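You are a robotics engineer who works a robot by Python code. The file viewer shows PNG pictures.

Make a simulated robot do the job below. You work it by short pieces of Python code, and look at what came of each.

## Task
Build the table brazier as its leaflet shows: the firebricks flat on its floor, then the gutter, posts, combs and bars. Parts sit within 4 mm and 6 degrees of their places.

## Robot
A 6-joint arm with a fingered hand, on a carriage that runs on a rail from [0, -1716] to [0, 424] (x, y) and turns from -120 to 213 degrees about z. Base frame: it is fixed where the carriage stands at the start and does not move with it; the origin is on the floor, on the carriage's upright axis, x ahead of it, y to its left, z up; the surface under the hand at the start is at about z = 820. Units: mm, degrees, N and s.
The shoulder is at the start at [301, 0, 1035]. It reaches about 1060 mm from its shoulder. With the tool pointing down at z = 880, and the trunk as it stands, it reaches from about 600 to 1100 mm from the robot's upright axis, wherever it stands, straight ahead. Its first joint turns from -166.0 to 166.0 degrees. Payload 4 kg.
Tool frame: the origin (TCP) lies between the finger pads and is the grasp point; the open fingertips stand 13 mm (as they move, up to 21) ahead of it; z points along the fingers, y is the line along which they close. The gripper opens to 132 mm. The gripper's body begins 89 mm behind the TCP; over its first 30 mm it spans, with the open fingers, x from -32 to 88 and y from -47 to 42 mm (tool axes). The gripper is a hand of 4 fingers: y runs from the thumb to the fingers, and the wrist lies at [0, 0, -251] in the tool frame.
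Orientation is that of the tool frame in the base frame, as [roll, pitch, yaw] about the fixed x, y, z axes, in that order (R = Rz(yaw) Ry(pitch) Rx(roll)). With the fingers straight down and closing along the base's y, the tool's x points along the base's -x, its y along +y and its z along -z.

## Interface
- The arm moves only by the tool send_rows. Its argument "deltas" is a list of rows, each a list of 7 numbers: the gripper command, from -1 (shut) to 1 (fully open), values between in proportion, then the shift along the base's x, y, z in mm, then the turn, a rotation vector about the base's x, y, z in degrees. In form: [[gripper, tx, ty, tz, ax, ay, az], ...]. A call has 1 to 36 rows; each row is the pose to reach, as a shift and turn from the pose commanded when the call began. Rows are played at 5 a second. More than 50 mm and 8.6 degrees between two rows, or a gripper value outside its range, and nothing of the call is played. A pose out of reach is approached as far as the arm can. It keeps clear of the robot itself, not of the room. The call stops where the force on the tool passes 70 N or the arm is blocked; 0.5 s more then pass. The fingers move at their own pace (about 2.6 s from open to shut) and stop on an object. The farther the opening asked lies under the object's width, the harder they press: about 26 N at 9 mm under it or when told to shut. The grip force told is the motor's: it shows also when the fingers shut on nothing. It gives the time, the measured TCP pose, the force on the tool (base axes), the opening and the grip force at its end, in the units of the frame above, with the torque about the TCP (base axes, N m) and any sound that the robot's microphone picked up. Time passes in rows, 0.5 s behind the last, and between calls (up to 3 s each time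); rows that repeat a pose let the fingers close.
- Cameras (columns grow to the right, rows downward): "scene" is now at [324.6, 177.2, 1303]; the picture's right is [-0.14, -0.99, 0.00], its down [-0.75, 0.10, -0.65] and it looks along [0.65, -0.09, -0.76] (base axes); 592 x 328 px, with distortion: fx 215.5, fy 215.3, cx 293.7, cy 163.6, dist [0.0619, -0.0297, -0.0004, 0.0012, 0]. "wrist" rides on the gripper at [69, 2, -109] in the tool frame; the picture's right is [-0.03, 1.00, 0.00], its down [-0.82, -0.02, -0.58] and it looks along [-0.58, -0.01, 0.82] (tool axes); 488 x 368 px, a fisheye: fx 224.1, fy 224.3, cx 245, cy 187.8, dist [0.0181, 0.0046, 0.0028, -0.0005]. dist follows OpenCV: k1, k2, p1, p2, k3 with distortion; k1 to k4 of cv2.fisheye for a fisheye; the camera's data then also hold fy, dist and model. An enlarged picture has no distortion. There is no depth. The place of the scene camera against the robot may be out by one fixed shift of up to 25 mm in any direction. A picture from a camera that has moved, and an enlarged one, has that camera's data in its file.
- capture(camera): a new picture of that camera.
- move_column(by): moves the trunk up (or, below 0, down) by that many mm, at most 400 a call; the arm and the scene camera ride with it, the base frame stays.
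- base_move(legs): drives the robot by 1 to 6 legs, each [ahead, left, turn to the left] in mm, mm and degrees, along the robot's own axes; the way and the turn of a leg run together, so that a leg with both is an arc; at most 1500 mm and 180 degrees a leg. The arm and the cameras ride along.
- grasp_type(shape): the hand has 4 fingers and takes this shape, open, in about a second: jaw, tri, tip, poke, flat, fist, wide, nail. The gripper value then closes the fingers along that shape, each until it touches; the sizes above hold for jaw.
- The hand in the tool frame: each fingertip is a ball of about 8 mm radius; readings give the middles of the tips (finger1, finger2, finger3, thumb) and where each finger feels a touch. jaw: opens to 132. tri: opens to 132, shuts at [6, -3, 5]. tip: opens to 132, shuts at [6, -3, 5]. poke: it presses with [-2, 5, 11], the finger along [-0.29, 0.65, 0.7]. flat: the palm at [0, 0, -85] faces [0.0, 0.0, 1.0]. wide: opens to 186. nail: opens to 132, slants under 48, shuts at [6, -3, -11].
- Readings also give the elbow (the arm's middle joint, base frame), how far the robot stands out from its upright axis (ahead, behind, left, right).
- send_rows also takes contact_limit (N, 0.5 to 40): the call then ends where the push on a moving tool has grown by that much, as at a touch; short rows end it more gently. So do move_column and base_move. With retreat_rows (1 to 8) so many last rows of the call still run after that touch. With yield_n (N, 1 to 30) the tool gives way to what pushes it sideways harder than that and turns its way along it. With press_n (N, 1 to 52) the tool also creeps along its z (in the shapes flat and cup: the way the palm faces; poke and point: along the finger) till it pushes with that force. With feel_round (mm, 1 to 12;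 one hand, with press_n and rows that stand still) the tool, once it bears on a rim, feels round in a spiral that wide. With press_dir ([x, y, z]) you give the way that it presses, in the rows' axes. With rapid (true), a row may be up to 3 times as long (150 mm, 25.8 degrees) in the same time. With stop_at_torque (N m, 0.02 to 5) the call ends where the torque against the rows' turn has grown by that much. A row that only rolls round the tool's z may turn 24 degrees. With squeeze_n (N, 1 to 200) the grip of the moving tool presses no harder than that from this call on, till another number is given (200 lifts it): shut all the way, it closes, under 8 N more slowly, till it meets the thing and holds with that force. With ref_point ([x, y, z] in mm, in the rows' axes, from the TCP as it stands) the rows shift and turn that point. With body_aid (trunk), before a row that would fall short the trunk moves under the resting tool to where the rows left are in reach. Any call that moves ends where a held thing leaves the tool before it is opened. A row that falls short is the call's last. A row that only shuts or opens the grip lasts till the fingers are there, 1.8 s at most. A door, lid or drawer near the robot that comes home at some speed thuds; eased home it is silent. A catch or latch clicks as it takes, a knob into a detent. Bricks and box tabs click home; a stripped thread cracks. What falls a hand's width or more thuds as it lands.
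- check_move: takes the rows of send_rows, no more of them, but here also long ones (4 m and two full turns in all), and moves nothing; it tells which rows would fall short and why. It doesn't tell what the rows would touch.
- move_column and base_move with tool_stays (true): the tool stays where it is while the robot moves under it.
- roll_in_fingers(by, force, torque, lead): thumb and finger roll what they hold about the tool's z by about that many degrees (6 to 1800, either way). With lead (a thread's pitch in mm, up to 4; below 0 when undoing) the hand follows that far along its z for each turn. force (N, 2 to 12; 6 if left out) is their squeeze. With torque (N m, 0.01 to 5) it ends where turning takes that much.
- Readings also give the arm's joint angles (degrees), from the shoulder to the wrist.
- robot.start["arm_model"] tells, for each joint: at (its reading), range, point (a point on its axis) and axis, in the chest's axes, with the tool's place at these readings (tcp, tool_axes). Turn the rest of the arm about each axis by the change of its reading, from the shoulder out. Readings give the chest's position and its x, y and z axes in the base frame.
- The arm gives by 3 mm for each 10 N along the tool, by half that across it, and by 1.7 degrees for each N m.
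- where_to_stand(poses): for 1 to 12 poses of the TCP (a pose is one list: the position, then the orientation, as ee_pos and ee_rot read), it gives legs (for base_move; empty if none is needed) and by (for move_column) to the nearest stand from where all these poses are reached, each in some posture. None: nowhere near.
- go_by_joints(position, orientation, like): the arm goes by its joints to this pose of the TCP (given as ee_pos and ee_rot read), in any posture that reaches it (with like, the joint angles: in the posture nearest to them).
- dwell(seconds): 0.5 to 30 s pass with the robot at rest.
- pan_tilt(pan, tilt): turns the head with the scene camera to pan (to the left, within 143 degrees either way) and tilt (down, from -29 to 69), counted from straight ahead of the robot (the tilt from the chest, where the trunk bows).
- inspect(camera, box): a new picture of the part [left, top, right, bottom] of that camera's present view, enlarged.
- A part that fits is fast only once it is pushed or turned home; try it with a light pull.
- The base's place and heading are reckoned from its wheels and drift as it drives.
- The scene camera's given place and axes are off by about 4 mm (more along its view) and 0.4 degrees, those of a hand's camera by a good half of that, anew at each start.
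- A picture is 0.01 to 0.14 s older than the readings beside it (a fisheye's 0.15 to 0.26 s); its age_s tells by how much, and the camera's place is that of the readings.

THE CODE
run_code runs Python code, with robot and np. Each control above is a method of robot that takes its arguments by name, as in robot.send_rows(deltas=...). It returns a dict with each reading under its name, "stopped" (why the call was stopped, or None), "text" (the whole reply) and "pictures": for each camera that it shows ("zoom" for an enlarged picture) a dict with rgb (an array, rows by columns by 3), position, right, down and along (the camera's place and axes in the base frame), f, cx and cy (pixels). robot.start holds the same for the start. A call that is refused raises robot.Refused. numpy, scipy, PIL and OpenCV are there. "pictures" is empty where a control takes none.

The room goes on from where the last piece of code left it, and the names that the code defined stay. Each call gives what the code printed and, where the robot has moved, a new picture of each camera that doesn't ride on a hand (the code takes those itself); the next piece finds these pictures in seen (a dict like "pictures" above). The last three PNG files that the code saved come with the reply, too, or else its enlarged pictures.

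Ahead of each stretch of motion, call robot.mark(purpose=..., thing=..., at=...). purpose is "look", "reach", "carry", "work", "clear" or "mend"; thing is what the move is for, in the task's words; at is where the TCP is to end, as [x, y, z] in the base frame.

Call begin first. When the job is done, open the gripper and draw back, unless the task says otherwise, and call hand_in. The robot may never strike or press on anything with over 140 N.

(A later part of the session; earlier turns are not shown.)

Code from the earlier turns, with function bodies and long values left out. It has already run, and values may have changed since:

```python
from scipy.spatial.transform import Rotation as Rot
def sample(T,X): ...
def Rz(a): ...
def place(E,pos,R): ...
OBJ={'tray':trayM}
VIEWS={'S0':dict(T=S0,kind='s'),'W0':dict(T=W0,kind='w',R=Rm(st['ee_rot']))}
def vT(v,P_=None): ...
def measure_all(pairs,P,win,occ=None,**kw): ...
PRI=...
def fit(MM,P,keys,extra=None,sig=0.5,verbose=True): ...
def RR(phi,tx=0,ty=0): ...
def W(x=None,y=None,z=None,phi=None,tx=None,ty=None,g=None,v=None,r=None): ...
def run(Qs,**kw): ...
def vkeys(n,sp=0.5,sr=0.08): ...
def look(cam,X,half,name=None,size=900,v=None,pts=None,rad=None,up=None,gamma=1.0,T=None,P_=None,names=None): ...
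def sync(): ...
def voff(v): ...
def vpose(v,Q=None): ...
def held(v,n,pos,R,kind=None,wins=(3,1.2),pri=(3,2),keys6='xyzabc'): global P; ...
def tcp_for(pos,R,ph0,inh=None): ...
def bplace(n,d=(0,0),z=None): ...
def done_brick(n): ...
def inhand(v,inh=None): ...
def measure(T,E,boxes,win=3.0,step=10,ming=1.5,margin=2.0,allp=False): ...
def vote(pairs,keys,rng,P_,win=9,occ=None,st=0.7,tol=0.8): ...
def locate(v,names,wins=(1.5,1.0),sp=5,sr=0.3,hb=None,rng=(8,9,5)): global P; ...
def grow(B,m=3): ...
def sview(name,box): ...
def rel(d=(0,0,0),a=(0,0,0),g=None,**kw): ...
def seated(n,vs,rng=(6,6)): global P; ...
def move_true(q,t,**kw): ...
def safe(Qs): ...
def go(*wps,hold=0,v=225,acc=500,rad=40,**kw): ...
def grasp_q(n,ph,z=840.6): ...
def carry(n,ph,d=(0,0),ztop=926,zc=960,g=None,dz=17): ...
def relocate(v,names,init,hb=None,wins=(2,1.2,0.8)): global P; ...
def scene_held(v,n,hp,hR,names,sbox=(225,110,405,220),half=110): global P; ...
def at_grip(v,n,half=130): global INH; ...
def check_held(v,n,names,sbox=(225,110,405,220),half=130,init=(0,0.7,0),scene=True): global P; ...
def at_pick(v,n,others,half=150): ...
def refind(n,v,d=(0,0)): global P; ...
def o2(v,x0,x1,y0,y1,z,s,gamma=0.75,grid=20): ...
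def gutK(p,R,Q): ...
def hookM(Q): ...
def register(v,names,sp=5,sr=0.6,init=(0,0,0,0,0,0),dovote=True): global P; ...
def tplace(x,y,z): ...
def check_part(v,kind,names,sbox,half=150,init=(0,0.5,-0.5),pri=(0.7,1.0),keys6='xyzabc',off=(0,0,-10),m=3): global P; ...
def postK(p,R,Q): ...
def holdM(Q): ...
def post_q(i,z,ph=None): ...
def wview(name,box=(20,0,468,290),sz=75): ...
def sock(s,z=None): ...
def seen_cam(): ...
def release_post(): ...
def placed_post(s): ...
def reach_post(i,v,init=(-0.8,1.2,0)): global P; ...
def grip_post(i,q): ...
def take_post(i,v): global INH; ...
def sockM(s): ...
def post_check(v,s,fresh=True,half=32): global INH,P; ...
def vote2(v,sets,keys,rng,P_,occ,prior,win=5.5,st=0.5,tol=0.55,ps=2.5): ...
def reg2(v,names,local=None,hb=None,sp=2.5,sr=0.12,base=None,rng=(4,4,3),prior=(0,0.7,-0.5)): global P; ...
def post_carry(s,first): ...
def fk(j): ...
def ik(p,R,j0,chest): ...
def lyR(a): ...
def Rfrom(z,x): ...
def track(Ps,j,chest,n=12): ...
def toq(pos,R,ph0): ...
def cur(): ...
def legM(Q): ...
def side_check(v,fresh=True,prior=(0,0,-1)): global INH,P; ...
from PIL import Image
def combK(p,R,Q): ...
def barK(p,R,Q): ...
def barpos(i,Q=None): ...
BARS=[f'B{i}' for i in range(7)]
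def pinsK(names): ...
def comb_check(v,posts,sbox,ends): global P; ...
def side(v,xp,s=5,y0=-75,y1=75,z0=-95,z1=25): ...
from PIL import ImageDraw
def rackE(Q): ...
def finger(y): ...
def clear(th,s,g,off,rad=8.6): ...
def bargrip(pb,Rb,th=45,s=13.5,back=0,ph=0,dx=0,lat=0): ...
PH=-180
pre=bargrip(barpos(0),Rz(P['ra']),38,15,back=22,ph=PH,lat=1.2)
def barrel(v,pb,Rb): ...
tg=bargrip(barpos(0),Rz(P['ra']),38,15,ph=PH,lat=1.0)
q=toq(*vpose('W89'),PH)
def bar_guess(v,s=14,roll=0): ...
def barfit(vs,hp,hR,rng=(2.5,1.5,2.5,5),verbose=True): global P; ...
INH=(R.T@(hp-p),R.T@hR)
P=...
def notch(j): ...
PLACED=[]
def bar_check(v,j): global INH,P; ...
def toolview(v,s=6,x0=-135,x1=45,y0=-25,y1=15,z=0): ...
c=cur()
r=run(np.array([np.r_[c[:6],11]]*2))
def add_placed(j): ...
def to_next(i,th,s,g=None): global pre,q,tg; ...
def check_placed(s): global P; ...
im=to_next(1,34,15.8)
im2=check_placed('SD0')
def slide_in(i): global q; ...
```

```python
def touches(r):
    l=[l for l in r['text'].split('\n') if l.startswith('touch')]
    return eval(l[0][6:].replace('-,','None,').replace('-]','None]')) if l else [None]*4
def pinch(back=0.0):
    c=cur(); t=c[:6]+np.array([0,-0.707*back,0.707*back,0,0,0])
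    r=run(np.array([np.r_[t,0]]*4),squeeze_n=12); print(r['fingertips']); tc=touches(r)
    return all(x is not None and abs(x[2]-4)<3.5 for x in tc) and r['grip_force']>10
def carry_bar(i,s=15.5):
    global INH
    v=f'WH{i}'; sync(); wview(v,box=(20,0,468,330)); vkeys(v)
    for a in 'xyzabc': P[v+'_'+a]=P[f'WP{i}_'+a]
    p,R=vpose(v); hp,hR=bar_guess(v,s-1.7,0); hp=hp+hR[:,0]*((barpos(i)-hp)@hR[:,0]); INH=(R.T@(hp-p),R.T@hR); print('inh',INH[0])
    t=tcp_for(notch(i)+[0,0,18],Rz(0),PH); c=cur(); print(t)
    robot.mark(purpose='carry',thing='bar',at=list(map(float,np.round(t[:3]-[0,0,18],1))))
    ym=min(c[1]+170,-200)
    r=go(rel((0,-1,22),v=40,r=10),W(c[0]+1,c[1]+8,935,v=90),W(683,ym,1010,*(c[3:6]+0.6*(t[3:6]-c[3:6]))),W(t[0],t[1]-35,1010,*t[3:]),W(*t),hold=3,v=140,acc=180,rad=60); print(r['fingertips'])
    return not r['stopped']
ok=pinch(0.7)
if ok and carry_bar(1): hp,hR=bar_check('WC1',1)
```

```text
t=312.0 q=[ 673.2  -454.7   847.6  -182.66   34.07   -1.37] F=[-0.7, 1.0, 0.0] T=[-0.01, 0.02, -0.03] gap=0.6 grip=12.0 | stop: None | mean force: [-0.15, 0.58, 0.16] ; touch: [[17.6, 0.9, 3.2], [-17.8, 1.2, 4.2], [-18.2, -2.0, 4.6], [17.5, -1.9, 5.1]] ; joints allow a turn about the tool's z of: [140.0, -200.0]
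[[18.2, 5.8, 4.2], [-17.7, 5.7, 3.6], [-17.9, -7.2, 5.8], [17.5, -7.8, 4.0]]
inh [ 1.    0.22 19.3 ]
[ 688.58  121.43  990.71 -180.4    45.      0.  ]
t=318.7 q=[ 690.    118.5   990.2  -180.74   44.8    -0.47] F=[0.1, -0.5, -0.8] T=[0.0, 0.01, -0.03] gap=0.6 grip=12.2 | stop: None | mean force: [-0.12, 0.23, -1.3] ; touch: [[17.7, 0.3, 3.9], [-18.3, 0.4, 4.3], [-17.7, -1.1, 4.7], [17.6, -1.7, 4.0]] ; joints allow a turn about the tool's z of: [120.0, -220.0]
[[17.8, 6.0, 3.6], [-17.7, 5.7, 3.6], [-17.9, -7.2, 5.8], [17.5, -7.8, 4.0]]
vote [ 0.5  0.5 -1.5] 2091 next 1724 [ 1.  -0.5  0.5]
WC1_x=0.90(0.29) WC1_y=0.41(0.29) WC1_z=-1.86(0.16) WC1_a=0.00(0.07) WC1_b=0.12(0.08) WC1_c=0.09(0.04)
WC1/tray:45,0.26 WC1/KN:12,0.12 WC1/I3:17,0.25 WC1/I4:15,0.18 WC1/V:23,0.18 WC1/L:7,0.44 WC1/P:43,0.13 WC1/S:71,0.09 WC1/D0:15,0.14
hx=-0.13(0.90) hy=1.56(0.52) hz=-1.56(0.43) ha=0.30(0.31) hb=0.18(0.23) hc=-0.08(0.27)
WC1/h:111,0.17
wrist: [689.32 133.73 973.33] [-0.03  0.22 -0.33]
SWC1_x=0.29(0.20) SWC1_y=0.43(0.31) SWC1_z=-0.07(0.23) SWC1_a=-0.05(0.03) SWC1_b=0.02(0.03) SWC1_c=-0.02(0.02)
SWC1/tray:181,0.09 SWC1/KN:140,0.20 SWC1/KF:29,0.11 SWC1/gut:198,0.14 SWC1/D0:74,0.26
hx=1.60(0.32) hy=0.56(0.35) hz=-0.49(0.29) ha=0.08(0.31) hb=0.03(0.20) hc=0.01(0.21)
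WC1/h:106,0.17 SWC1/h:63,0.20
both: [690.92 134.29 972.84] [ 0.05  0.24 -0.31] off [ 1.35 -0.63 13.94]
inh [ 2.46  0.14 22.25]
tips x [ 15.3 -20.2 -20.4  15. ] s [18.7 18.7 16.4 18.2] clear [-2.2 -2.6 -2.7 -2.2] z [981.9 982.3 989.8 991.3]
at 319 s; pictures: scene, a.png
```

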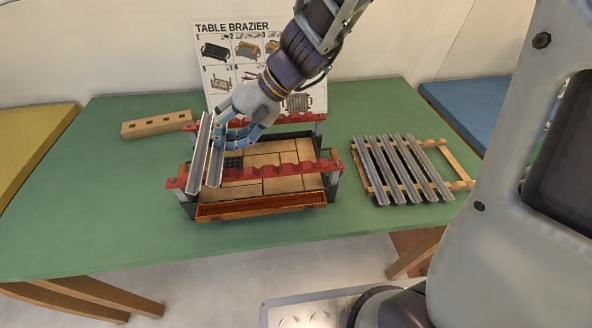

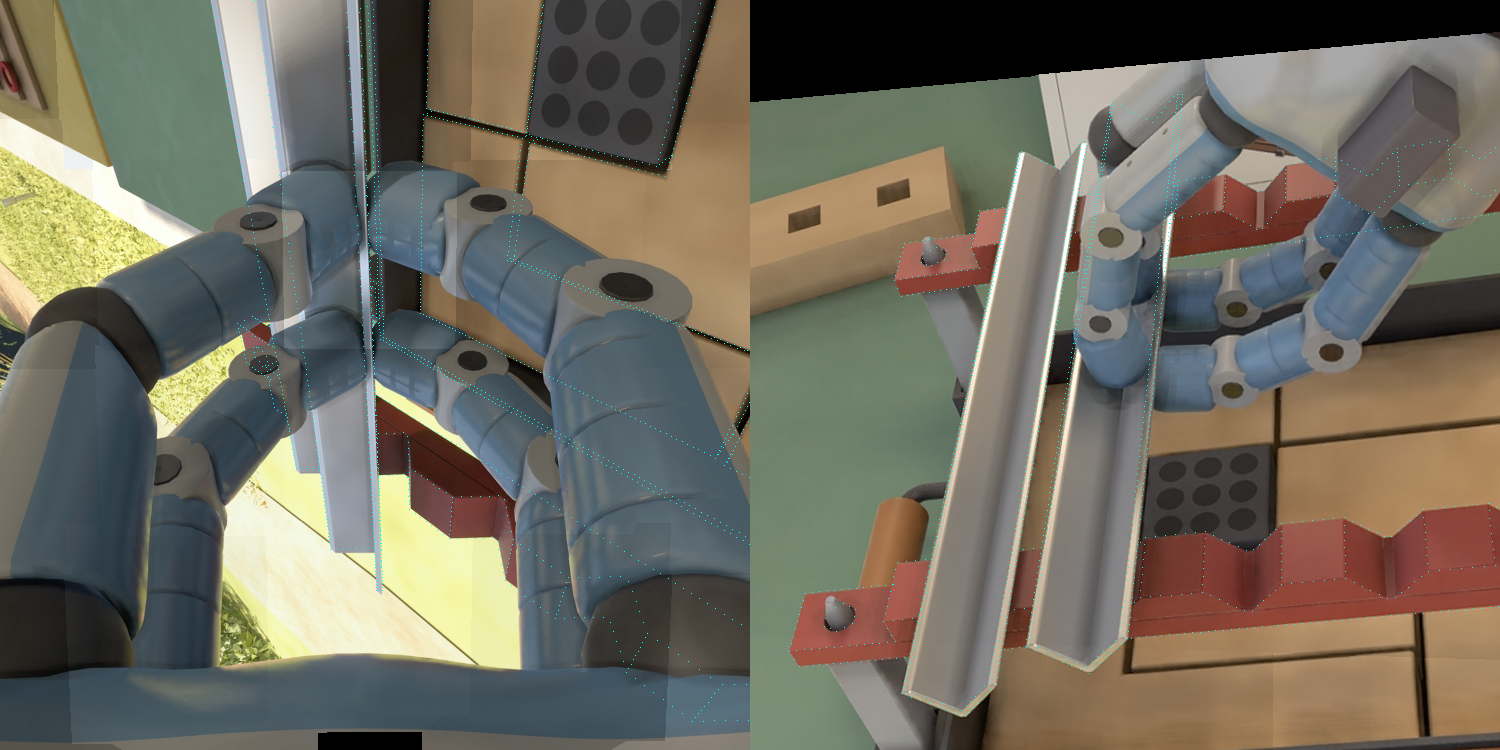

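```python
def set_down(j,hp,hR,xb=0.7):
    off=hp-notch(j); e=Rot.from_matrix(hR).as_euler('xyz',degrees=True)
    d=np.array([-(off[0]-xb),-off[1]+0.0,0]); a=(-e[2]*0.7,-e[0]*0.7,-e[1]*0.5)
    r=go(rel(d+[0,0,-off[2]*0.4],a),rel(d+[0,0,-off[2]-2.0],a),v=40,rad=3,contact_limit=2.5,hold=0)
    return r
def let_go():
    c=cur(); robot.mark(purpose='clear',thing='bar',at=list(map(float,np.round(c[:3]+[0,-18,18],1))))
    r=run(np.array([np.r_[c[:6],11]]*2)); print(r['fingertips']); return r
r=set_down(1,hp,hR)
ims=[np.array(look('scene',X,45,v='SWC1',size=600,gamma=0.7,up=(0,0,1))['I']) for X in([590,150,962],)]
Image.fromarray(np.hstack(ims)).save('a.png')
OBJ['h']=None; p=sync(); OBJ.pop('h')
r=let_go()
```

```text
t=319.9 q=[ 689.8   120.3   976.4  -180.39   44.69   -0.86] F=[-0.1, -0.7, -1.5] T=[0.0, 0.0, 0.01] gap=0.6 grip=11.9 | stop: None | touch: [[18.0, -0.1, 4.4], [-17.7, 0.5, 3.6], [-18.2, -1.6, 5.7], [17.8, -2.0, 3.8]] ; joints allow a turn about the tool's z of: [120.0, -220.0]
t=321.4 q=[ 689.7   119.8   976.1  -180.39   44.79   -0.86] F=[-1.1, -0.3, -0.1] T=[-0.02, 0.01, 0.0] gap=12.3 grip=0.0 | stop: None | mean force: [0.26, -0.18, -0.64] ; joints allow a turn about the tool's z of: [120.0, -220.0]
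[[18.3, 12.6, 6.2], [-18.8, 13.3, 4.7], [-17.6, -12.6, 5.1], [17.8, -12.7, 5.1]]
at 321 s; pictures: scene, a.png
```

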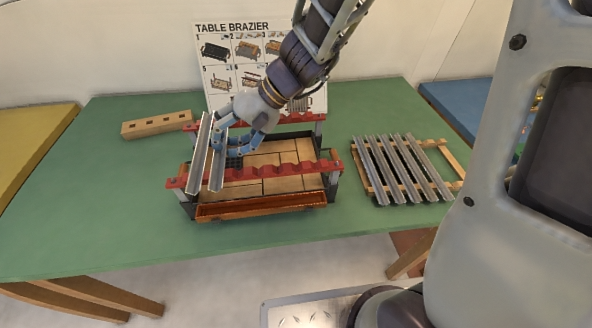

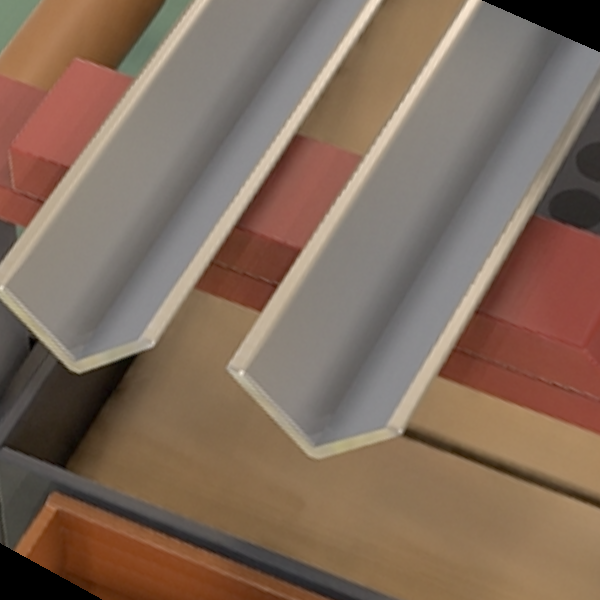

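```python
def check_placed(s):
    global P
    sview(s,(150,100,360,232)); reg2(s,['tray','KN','KF','gut'],sp=1.0,sr=0.08,base='S91',rng=None)
    for n in PLACED: PRI[n+'z']=(notch(0)[2]-0.3,0.25)
    for win in(2.5,1.5,0.9):
        M=measure_all([(s,n) for n in PLACED],P,win,occ=PLACED+['KN','KF'],step=8,margin=1); P=fit(M,P,[n+a for n in PLACED for a in 'xyzar'],verbose=False)
    for n in PLACED: print(n,np.round(np.array([P[n+a] for a in 'xyz'])-notch(int(n[1])),1),'yaw',round(P[n+'a'],1),'roll',round(P[n+'r'],1))
    return look('scene',[680,55,960],230,v=s,T=VIEWS[s]['T'],names=['KN','KF']+PLACED,gamma=0.75,size=750)['I']
add_placed(1)
im=to_next(2,42,15.5); im2=check_placed('SD1'); Image.fromarray(np.hstack([np.array(im),np.array(im2)])).save('a.png')
```

```text
t=325.5 q=[ 674.8  -430.3   860.2  -182.78   42.36   -1.84] F=[-0.5, 0.4, 0.7] T=[0.02, 0.04, 0.03] gap=13.0 grip=0.1 | stop: None | mean force: [-0.11, -0.03, 0.05] ; joints allow a turn about the tool's z of: [140.0, -190.0]
[[18.3, 12.6, 6.2], [-18.8, 13.3, 4.7], [-17.6, -12.6, 5.1], [18.1, -13.6, 4.9]]
vote [ 0.5 -1.   2. ] 3440 next 2969 [0.5 1.5 2.5]
WP2_x=0.70(0.14) WP2_y=-1.21(0.09) WP2_z=2.07(0.15) WP2_a=-0.01(0.04) WP2_b=0.13(0.04) WP2_c=-0.03(0.04)
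WP2/B2:84,0.17 WP2/B3:68,0.30 WP2/B4:66,0.21 WP2/B5:62,0.15 WP2/B6:56,0.10 WP2/rack:98,0.17
[ 674.87 -429.8   860.83 -182.69   42.07   -1.69] [-0.02  0.92 -0.3   0.31  0.13  0.51]
tips x [ 18.2 -18.9 -17.7  18. ] s [33.5 35.3 33.6 33.4] clear [3.8 4.5 3.2 4.3] z [847.7 848.5 865.6 866.2]
SD1_x=0.36(0.15) SD1_y=0.26(0.32) SD1_z=0.01(0.23) SD1_a=-0.03(0.03) SD1_b=0.05(0.03) SD1_c=-0.01(0.02)
SD1/tray:246,0.12 SD1/KN:146,0.21 SD1/KF:144,0.23 SD1/gut:199,0.15
D0 [ 0.3 -0.8 -0.3] yaw -0.3 roll -2.7
D1 [ 0.3 -1.  -0.3] yaw -0.3 roll -3.9
at 326 s; pictures: scene, a.png
```

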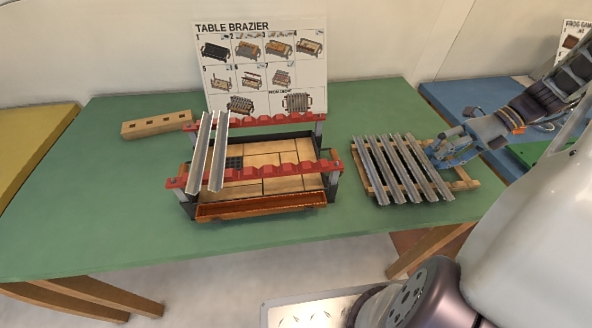

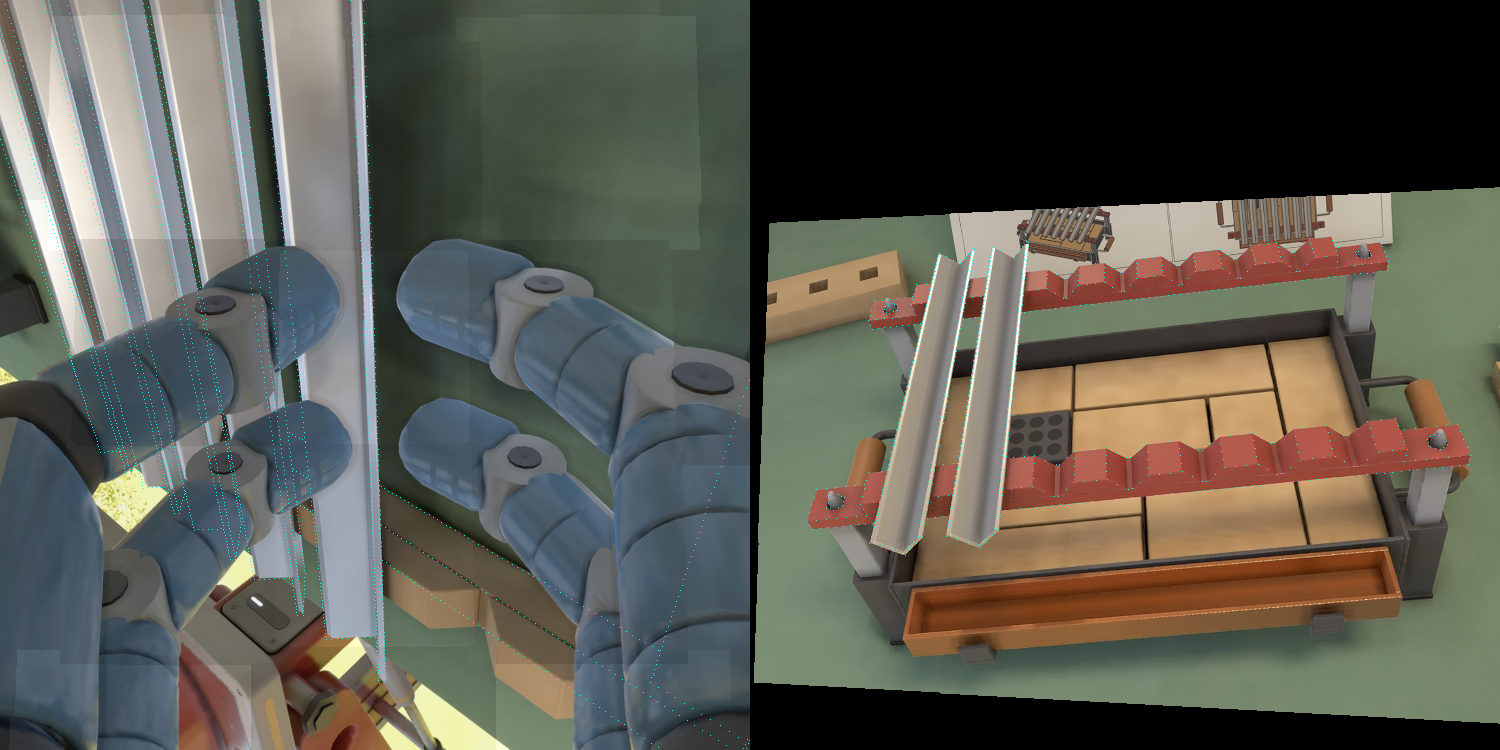

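```python
def endface(v,x,y0,y1,z0=950,z1=982,s=14,T=None):
    T=T or vT(v); ys=np.arange(y1,y0,-1/s); zs=np.arange(z1,z0,-1/s); Y,Z=np.meshgrid(ys,zs)
    im=sample(T,np.stack([np.full(Y.size,x),Y.ravel(),Z.ravel()],1)).reshape(Y.shape+(3,)); I=Image.fromarray((255*(im/255)**0.8).astype(np.uint8)); d=ImageDraw.Draw(I,'RGBA')
    for z in range(int(z0),int(z1),5): d.line([0,(z1-z)*s,I.width,(z1-z)*s],fill=(255,255,0,70)); d.text((2,(z1-z)*s),str(z),fill=(255,255,0))
    for y in range(int(y0/5)*5,int(y1),5): d.line([(y1-y)*s,0,(y1-y)*s,I.height],fill=(255,255,0,70)); d.text(((y1-y)*s+2,2),str(y),fill=(255,255,0))
    return np.array(I)
a=endface('SD1',564.9,112,198); b=endface('SD1',814.9,112,198); c_=endface('SD1',593.4,112,198,z0=945,z1=977)
Image.fromarray(np.vstack([a,b,c_])).save('a.png')
```

```text
at 326 s; pictures: a.png
```

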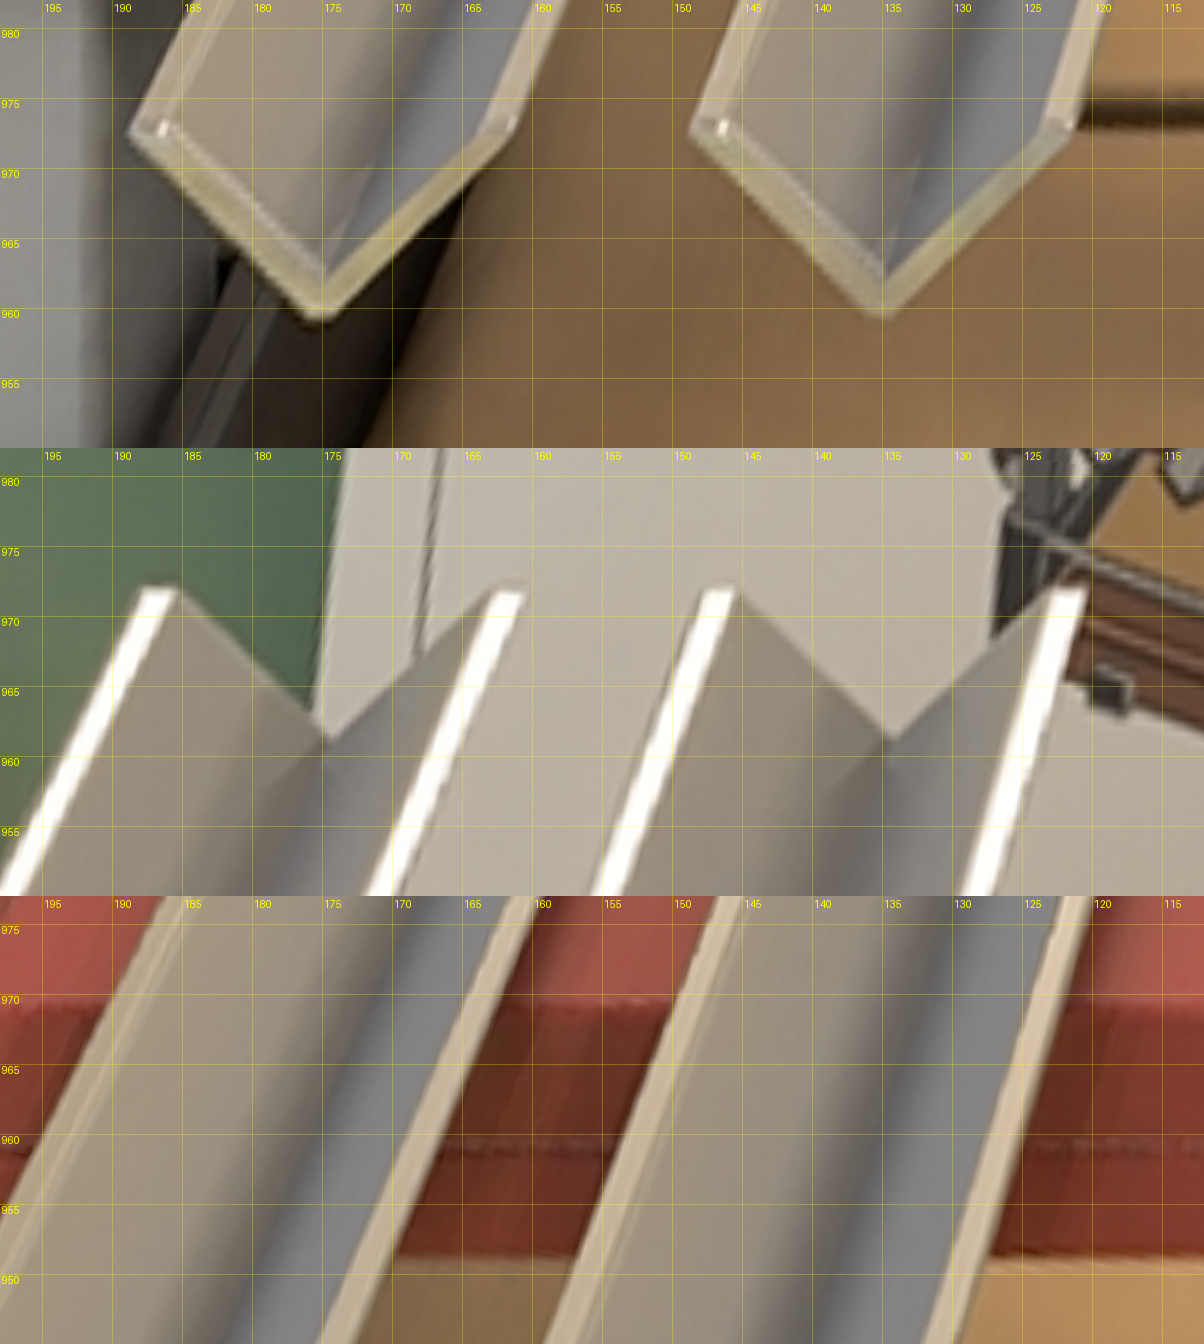

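```python
def barK(p,R,Q):
    l=Q['bl']; sec=[(0,0),(13.8,13.6),(11.4,14.0),(0,2.9),(-11.4,14.0),(-13.8,13.6)]
    E=[[(-l,y,z),(l,y,z)] for y,z in [sec[i] for i in(0,1,2,4,5)]]
    for s in(-1,1): E+=[[(s*l,)+sec[i],(s*l,)+sec[(i+1)%6]] for i in(0,2,3,5)]
    B=[]
    for s in(-1,1):
        Rf=R@Rot.from_rotvec([s*np.radians(44.6),0,0]).as_matrix()
        B.append((np.array(p),Rf,[-l,min(0,s*17.6)-0.45,-0.45],[l,max(0,s*17.6)+0.45,2.0+0.45]))
    return place(E,p,R),B
def slide_in(i,ds=0):
    t=tg+(pre-tg)*ds/20; mid=tg+(pre-tg)*0.6
    r=go(move_true(q,mid),move_true(q,t),v=50,rad=3,contact_limit=2.5); print(r['fingertips']); return r
r=slide_in(2,0.5); tc=touches(r)
ok=pinch(0.7 if any(tc) else 0)
if ok and carry_bar(2,16.5): hp,hR=bar_check('WC2',2)
```

```text
t=326.6 q=[ 675.   -418.8   845.6  -183.18   42.05   -2.11] F=[0.3, 0.5, -0.8] T=[0.01, -0.02, 0.01] gap=13.0 grip=0.0 | stop: None | joints allow a turn about the tool's z of: [140.0, -190.0]
[[18.3, 12.6, 6.2], [-18.8, 13.3, 4.7], [-17.6, -12.6, 5.1], [18.1, -13.6, 4.9]]
t=328.0 q=[ 675.1  -417.8   846.2  -183.32   42.15   -2.11] F=[0.3, 2.7, 1.3] T=[0.04, 0.03, 0.0] gap=2.3 grip=11.3 | stop: None | mean force: [0.11, 0.97, 0.65] ; touch: [[17.0, -1.6, 4.0], [-17.6, -0.8, 4.0], [-17.4, -3.0, 5.6], [18.1, -2.8, 5.1]] ; joints allow a turn about the tool's z of: [140.0, -190.0]
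[[17.8, 6.3, 4.5], [-18.9, 5.0, 4.2], [-17.4, -7.9, 5.3], [17.1, -7.6, 4.3]]
inh [ 0.11  0.05 20.3 ]
[ 689.46   80.6   991.3  -178.72   45.     -0.01]
t=334.1 q=[ 689.6    81.2   989.6  -178.93   45.01   -0.16] F=[0.0, 0.6, -2.0] T=[0.01, 0.02, 0.01] gap=2.8 grip=12.4 | stop: None | mean force: [0.07, -0.12, -1.38] ; touch: [[17.9, -1.2, 3.3], [-19.2, 0.0, 3.9], [-17.4, -2.3, 4.8], [19.1, -1.5, 3.7]] ; joints allow a turn about the tool's z of: [120.0, -220.0]
[[17.8, 6.3, 4.5], [-18.1, 5.6, 3.6], [-18.0, -6.8, 5.0], [17.1, -7.6, 4.3]]
vote [ 0. -1.  0.] 3025 next 2464 [-0.5  1.5 -1. ]
WC2_x=-0.03(0.24) WC2_y=-1.02(0.24) WC2_z=-0.58(0.13) WC2_a=0.00(0.06) WC2_b=0.04(0.07) WC2_c=0.10(0.04)
WC2/tray:65,0.16 WC2/KN:8,0.14 WC2/I3:23,0.30 WC2/I4:29,0.10 WC2/V:15,0.15 WC2/L:2,0.23 WC2/P:56,0.05 WC2/S:68,0.11 WC2/D0:78,0.27 WC2/D1:15,0.35
hx=0.06(1.00) hy=0.51(0.62) hz=0.16(0.53) ha=0.70(0.36) hb=-0.31(0.39) hc=0.14(0.43)
WC2/h:84,0.28
wrist: [688.93  95.75 974.93] [ 0.5  -0.19  0.06]
SWC2_x=0.17(0.19) SWC2_y=0.64(0.28) SWC2_z=-0.11(0.22) SWC2_a=-0.07(0.03) SWC2_b=0.01(0.03) SWC2_c=-0.02(0.02)
SWC2/tray:177,0.10 SWC2/KN:130,0.20 SWC2/KF:27,0.17 SWC2/gut:199,0.14 SWC2/D0:144,0.19 SWC2/D1:85,0.20
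hx=1.22(0.30) hy=-0.32(0.31) hz=0.04(0.26) ha=0.07(0.37) hb=-0.89(0.16) hc=-0.11(0.19)
WC2/h:106,0.31 SWC2/h:54,0.36
both: [690.15  95.42 974.97] [ 0.57 -1.08 -0.05] off [ 0.57  0.5  16.06]
inh [ 1.39 -0.2  20.29]
tips x [ 16.7 -19.2 -19.2  15.9] s [15.6 17.1 15.5 15.7] clear [-1.8 -2.3 -3.5 -2.5] z [981.8 982.5 990.2 991.7]
at 334 s; pictures: scene, a.png
```

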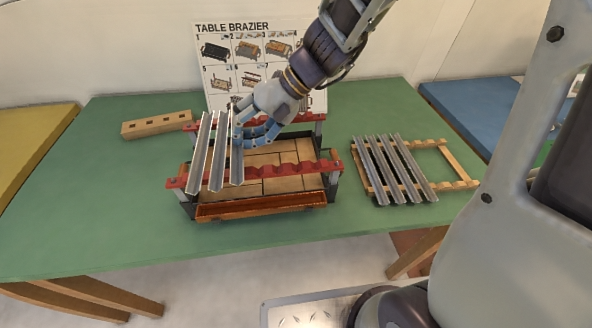

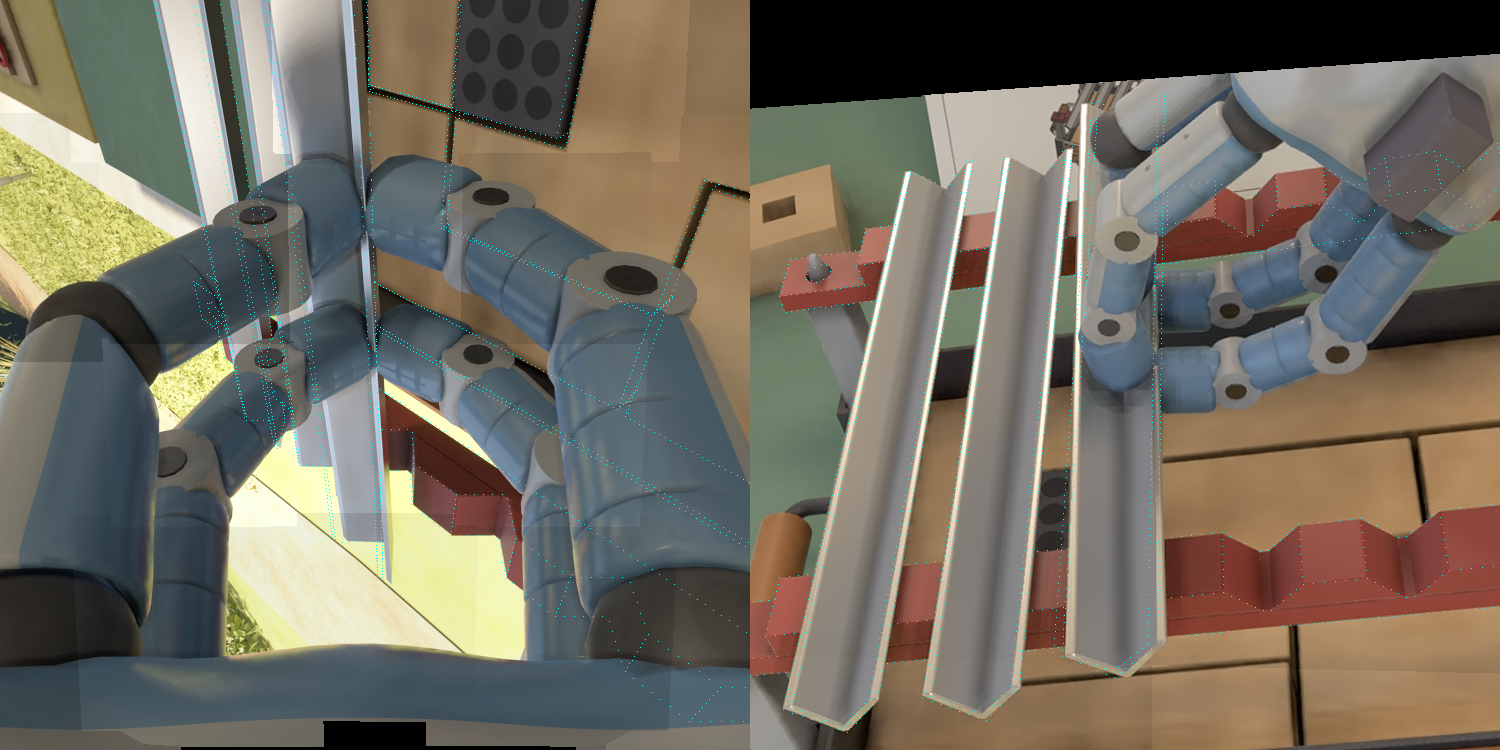

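```python
def refit(v,j,hp,hR):
    global INH
    s='S'+v; hp,hR=barfit([v,s],hp,hR,rng=(1.5,2.0,2.0,3)); p,R=vpose(v); e=Rot.from_matrix(hR).as_euler('xyz',degrees=True); print('refit:',hp,e,'off',hp-notch(j))
    INH=(R.T@(hp-p),R.T@hR); print('inh',INH[0]); barrel(v,hp,hR)
    ims=[np.array(look('wrist',hp+[-40,0,0],100,v=v,T=VIEWS[v]['T'],names=['h','KN'],gamma=0.75,size=750)['I']),np.array(look('scene',hp+[-20,0,0],100,v=s,T=VIEWS[s]['T'],names=['h','KN','KF']+PLACED,gamma=0.75,size=750)['I'])]
    Image.fromarray(np.hstack(ims)).save('a.png'); return hp,hR
hp,hR=refit('WC2',2,hp,hR)
```

```text
barfit [(161, [0.2, 1.7, -1.1, -3.6, 0.3, 1.7]), (152, [-0.9, 1.6, -1.7, 0.4, -0.0, 2.2])]
hx=0.10(0.28) hy=0.33(0.27) hz=-0.26(0.22) ha=-0.08(0.27) hb=0.16(0.15) hc=0.21(0.17)
WC2/h:128,0.10 SWC2/h:70,0.15
refit: [691.88  96.06 973.52] [-3.15 -1.85  1.63] off [ 2.3   1.14 14.61]
inh [ 3.11  0.41 21.77]
tips x [ 14.6 -21.3 -20.9  14.2] s [16.9 18.  17.2 17.8] clear [-0.9 -2.4 -3.4 -3.4] z [981.8 982.5 990.2 991.7]
at 334 s; pictures: a.png
```

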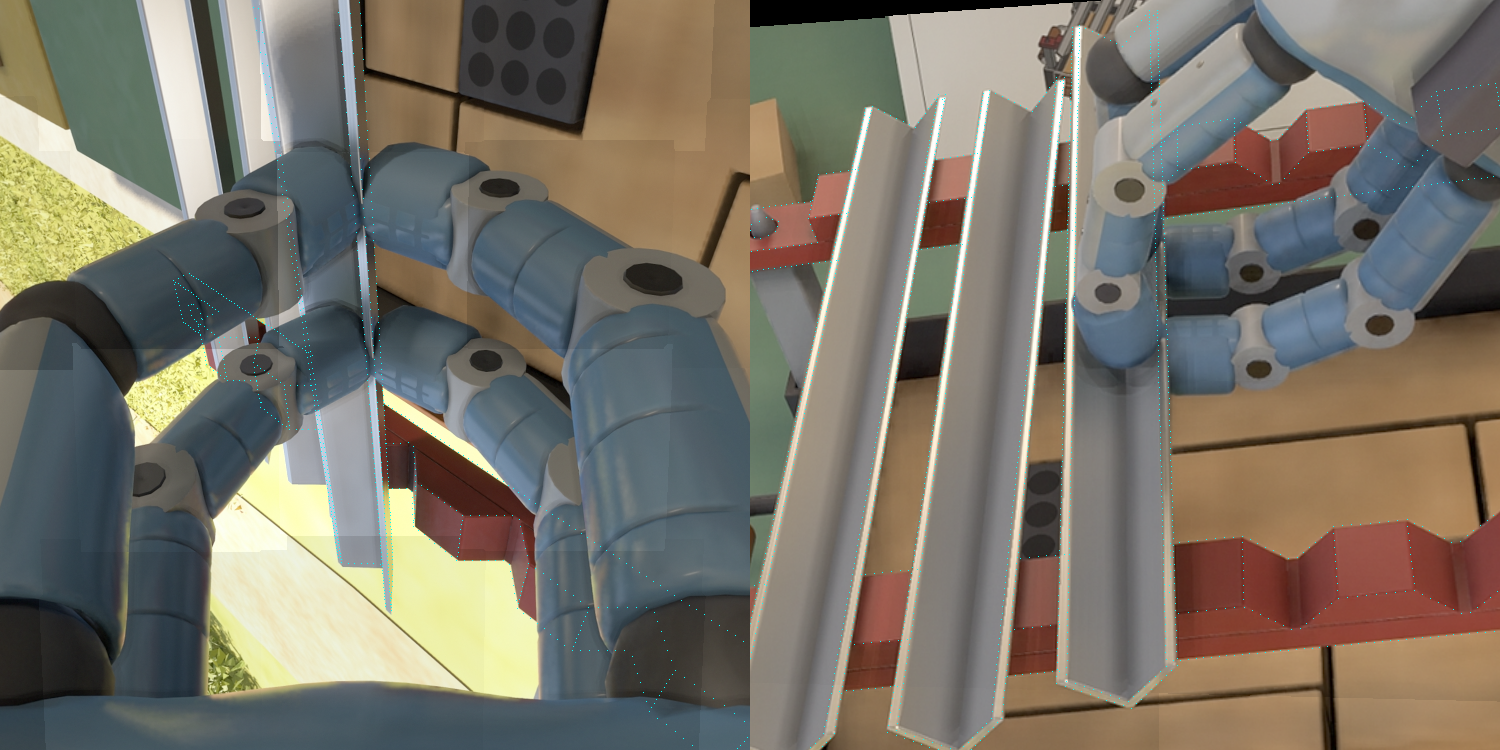

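```python
def set_down(v,j,xb=0.8,roll=0.):
    q=toq(*vpose(v),PH); Rb=Rot.from_euler('x',roll,degrees=True).as_matrix()
    t1=tcp_for(notch(j)+[xb,0.3,8],Rb,PH); t2=tcp_for(notch(j)+[xb,0.3,-3.5],Rb,PH); print(t1-q)
    return go(move_true(q,t1),move_true(q,t2),v=40,rad=3,contact_limit=2.5)
r=set_down('WC2',2,1.0,-1.5)
look('scene',[590,110,962],55,'a.png',v='SWC2',size=700,gamma=0.7,up=(0,0,1))
r=let_go()
```

```text
[-1.23 -1.2  -6.94 -2.39  1.63  0.17]
t=335.7 q=[ 688.8    80.7   974.9  -180.96   46.5    -0.11] F=[0.6, 1.1, -0.5] T=[-0.02, -0.04, -0.05] gap=2.8 grip=11.7 | stop: stopped in row 3: the force on the tool changed by as much as was asked; the commanded pose now lies on the row's line, as far along as the tool got | touch: [[17.6, 0.0, 3.7], [-19.3, 0.4, 4.2], [-17.7, -1.9, 4.0], [19.6, -1.9, 3.8]] ; joints allow a turn about the tool's z of: [120.0, -220.0] ; stopped in row 3: the force on the tool changed by as much as was asked; the commanded pose now lies on the row's line, as far along as the tool got
t=337.4 q=[ 688.8    80.7   974.9  -180.86   46.5    -0.02] F=[0.2, -0.9, -0.5] T=[0.0, -0.01, -0.02] gap=11.1 grip=0.1 | stop: None | mean force: [-0.02, -0.47, 0.1] ; joints allow a turn about the tool's z of: [120.0, -220.0]
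[[17.3, 12.8, 5.2], [-18.4, 12.5, 5.1], [-18.1, -13.2, 4.4], [18.3, -13.2, 5.2]]
at 337 s; pictures: scene, a.png
```

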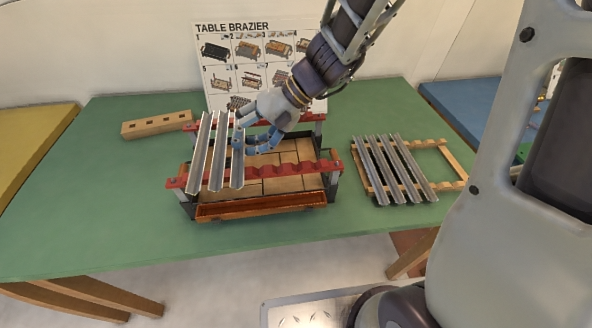

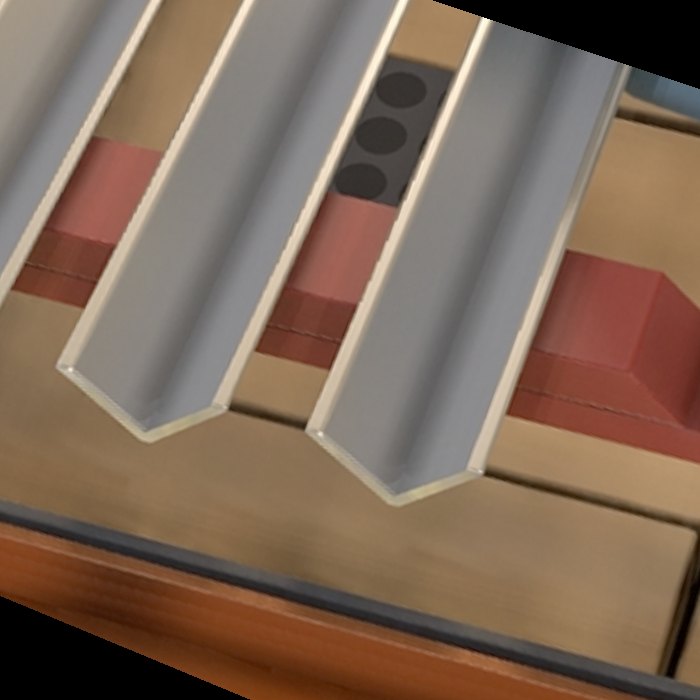

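```python
add_placed(2)
im=to_next(3,43,15.5); im2=check_placed('SD2'); Image.fromarray(np.hstack([np.array(im),np.array(im2)])).save('a.png')
```

```text
t=341.1 q=[ 676.3  -392.4   858.3  -183.46   43.15   -2.17] F=[0.0, 0.5, -0.7] T=[0.02, 0.0, 0.03] gap=10.6 grip=0.1 | stop: None | mean force: [-0.06, -0.49, -0.19] ; joints allow a turn about the tool's z of: [140.0, -190.0]
[[17.3, 12.8, 5.2], [-17.2, 12.5, 6.4], [-18.1, -13.2, 4.4], [18.3, -13.2, 5.2]]
vote [-0.5  0.5  1. ] 4709 next 4034 [ 1.5 -0.5  2. ]
WP3_x=-0.09(0.14) WP3_y=1.03(0.10) WP3_z=0.83(0.13) WP3_a=-0.02(0.04) WP3_b=0.09(0.04) WP3_c=-0.03(0.04)
WP3/B3:135,0.11 WP3/B4:83,0.10 WP3/B5:94,0.10 WP3/B6:88,0.22 WP3/rack:98,0.07
[ 675.24 -393.27  860.16 -183.46   42.91   -2.09] [-1.73 -2.45 -0.91 -0.47 -0.03  0.16]
tips x [ 15.6 -18.9 -19.6  16.8] s [36.4 35.3 36.3 35.5] clear [7.  6.5 1.1 0.8] z [847.5 847.1 866.1 865.2]
SD2_x=0.43(0.15) SD2_y=0.33(0.33) SD2_z=-0.05(0.24) SD2_a=-0.04(0.03) SD2_b=0.04(0.03) SD2_c=-0.03(0.02)
SD2/tray:225,0.12 SD2/KN:138,0.21 SD2/KF:136,0.24 SD2/gut:199,0.14
D0 [ 0.6 -0.7 -0.3] yaw -0.2 roll -1.5
D1 [ 0.5 -0.7 -0.3] yaw -0.2 roll -1.9
D2 [ 0.7 -0.5 -0.3] yaw -0.2 roll -3.0
at 341 s; pictures: scene, a.png
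```

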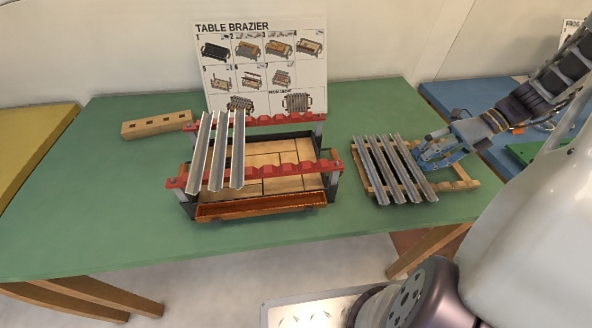

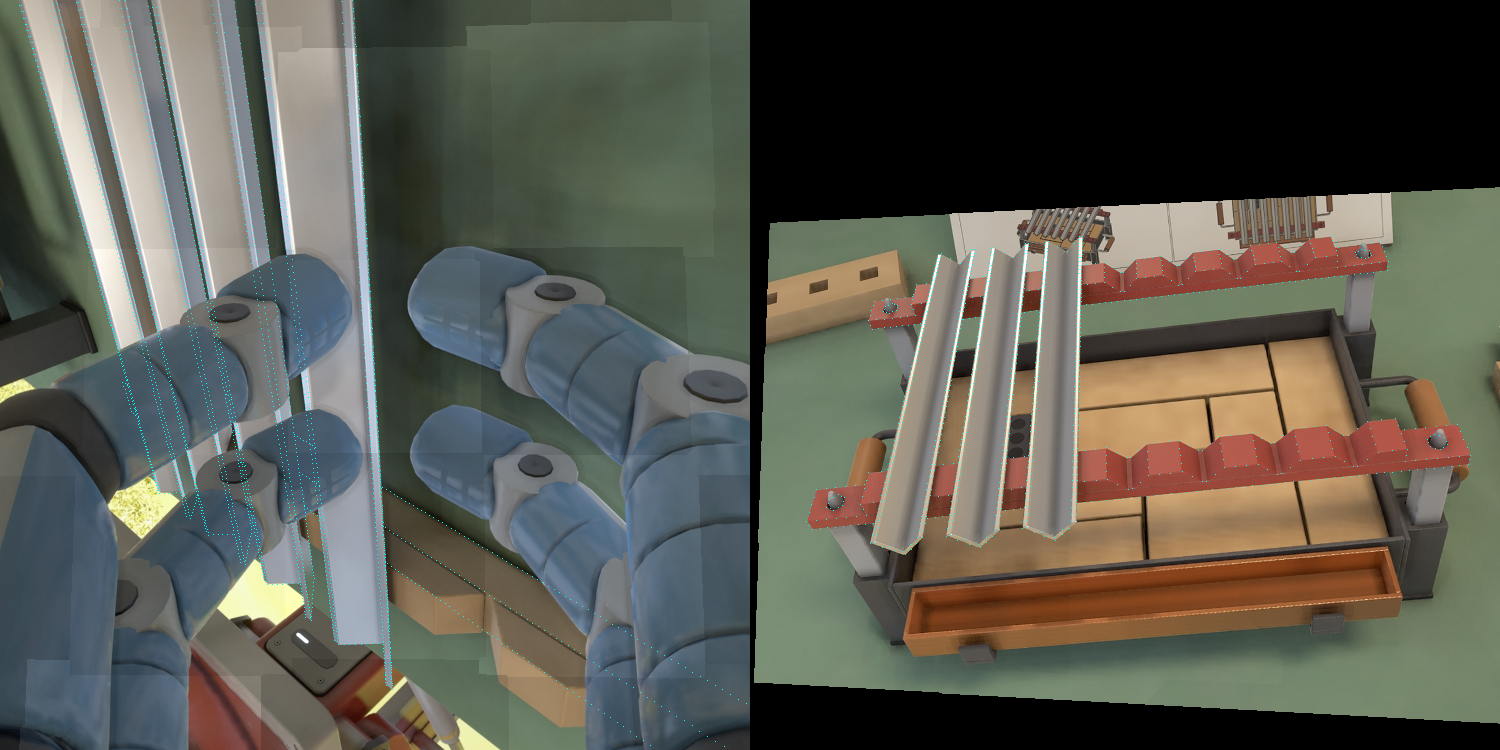

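```python
def bar_guess(v,s=14,roll=0):
    p,R=vpose(v); t=VIEWS[v]['tips']
    u=np.array([0,-1,1])/2**.5; n=np.array([0,1,1])/2**.5
    Rb=R@RR(PH,45+roll,0).T; return p+R@[0,t[:,1].mean(),5.5]-Rb@(u*s+n*1.1),Rb
def take(i):
    r=slide_in(i,0.5); tc=touches(r)
    ok=pinch(0.7 if any(tc) else 0)
    if ok and carry_bar(i,17):
        hp,hR=bar_check(f'WC{i}',i); return refit(f'WC{i}',i,hp,hR)
res=take(3)
```

```text
t=342.3 q=[ 678.7  -375.4   846.7  -182.72   43.04   -2.27] F=[0.1, -0.4, 0.1] T=[-0.01, -0.01, -0.04] gap=10.6 grip=0.1 | stop: None | joints allow a turn about the tool's z of: [140.0, -190.0]
[[17.3, 12.8, 5.2], [-17.2, 12.5, 6.4], [-18.1, -13.2, 4.4], [18.3, -13.2, 5.2]]
t=343.9 q=[ 678.7  -375.4   846.5  -182.72   43.04   -2.27] F=[-0.5, -0.2, 0.4] T=[0.01, -0.02, 0.02] gap=0.1 grip=11.9 | stop: None | mean force: [0.03, -0.28, 0.05] ; touch: [[17.4, 1.2, 4.3], [-18.2, 0.8, 4.9], [-17.9, -1.6, 4.8], [18.5, -2.0, 3.9]] ; joints allow a turn about the tool's z of: [140.0, -190.0]
[[17.7, 6.2, 5.0], [-17.9, 6.1, 5.3], [-17.4, -6.0, 4.9], [17.6, -5.9, 3.3]]
inh [ 1.23  1.2  20.8 ]
[ 688.34   41.05  992.46 -180.     45.01    0.  ]
t=349.4 q=[ 691.6    41.    993.2  -180.03   45.     -0.47] F=[0.1, 0.0, -1.1] T=[-0.02, 0.0, -0.01] gap=0.1 grip=11.7 | stop: None | mean force: [-0.48, 0.13, -1.2] ; touch: [[17.5, 1.0, 5.8], [-18.1, 0.2, 5.5], [-18.8, -1.0, 4.5], [18.1, -1.0, 4.4]] ; joints allow a turn about the tool's z of: [120.0, -220.0]
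[[17.7, 6.2, 5.0], [-17.9, 6.1, 5.3], [-17.7, -5.9, 4.3], [17.6, -5.9, 3.3]]
vote [ 0.  -1.5 -1. ] 3691 next 3137 [ 0.   0.5 -2. ]
WC3_x=0.41(0.22) WC3_y=-1.71(0.20) WC3_z=-1.12(0.14) WC3_a=0.09(0.05) WC3_b=0.11(0.06) WC3_c=0.01(0.04)
WC3/tray:42,0.31 WC3/KN:9,0.39 WC3/I3:28,0.26 WC3/I4:58,0.06 WC3/V:5,0.42 WC3/P:49,0.17 WC3/S:55,0.16 WC3/D0:99,0.24 WC3/D1:77,0.12
hx=-0.24(0.88) hy=0.98(0.50) hz=-0.34(0.40) ha=0.27(0.30) hb=0.22(0.21) hc=0.41(0.25)
WC3/h:128,0.13
wrist: [691.15  56.16 976.19] [ 0.33 -0.03  0.25]
SWC3_x=0.46(0.19) SWC3_y=0.41(0.26) SWC3_z=-0.17(0.22) SWC3_a=-0.04(0.03) SWC3_b=0.03(0.03) SWC3_c=-0.03(0.02)
SWC3/tray:169,0.12 SWC3/KN:116,0.20 SWC3/KF:34,0.16 SWC3/gut:198,0.13 SWC3/D0:152,0.26 SWC3/D1:152,0.28 SWC3/D2:111,0.31
hx=0.87(0.27) hy=-0.05(0.26) hz=0.06(0.21) ha=0.03(0.29) hb=-0.09(0.13) hc=-0.12(0.15)
WC3/h:128,0.13 SWC3/h:70,0.19
both: [692.01  56.11 976.25] [ 0.35 -0.12  0.13] off [ 2.44  1.2  17.34]
inh [ 1.86  0.74 21.67]
tips x [ 15.8 -19.9 -19.6  15.7] s [16.8 16.3 17.2 18.4] clear [-2.6 -2.8 -3.4 -3.5] z [984.2 983.9 993.1 994. ]
barfit [(163, [-0.0, -0.0, -0.3, -0.7, 0.1, 0.1]), (162, [0.0, -0.0, -0.0, -0.8, -0.1, 0.2])]
hx=0.03(0.28) hy=0.18(0.26) hz=0.14(0.21) ha=0.75(0.30) hb=-0.04(0.14) hc=0.04(0.15)
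WC3/h:125,0.14 SWC3/h:65,0.16
refit: [692.12  56.4  976.  ] [ 0.36 -0.02  0.24] off [ 2.55  1.48 17.1 ]
inh [ 1.97  0.72 22.04]
tips x [ 15.6 -20.  -19.8  15.5] s [17.2 16.6 17.6 18.8] clear [-2.6 -2.7 -3.4 -3.5] z [984.2 983.9 993.1 994. ]
at 349 s; pictures: scene, a.png
```

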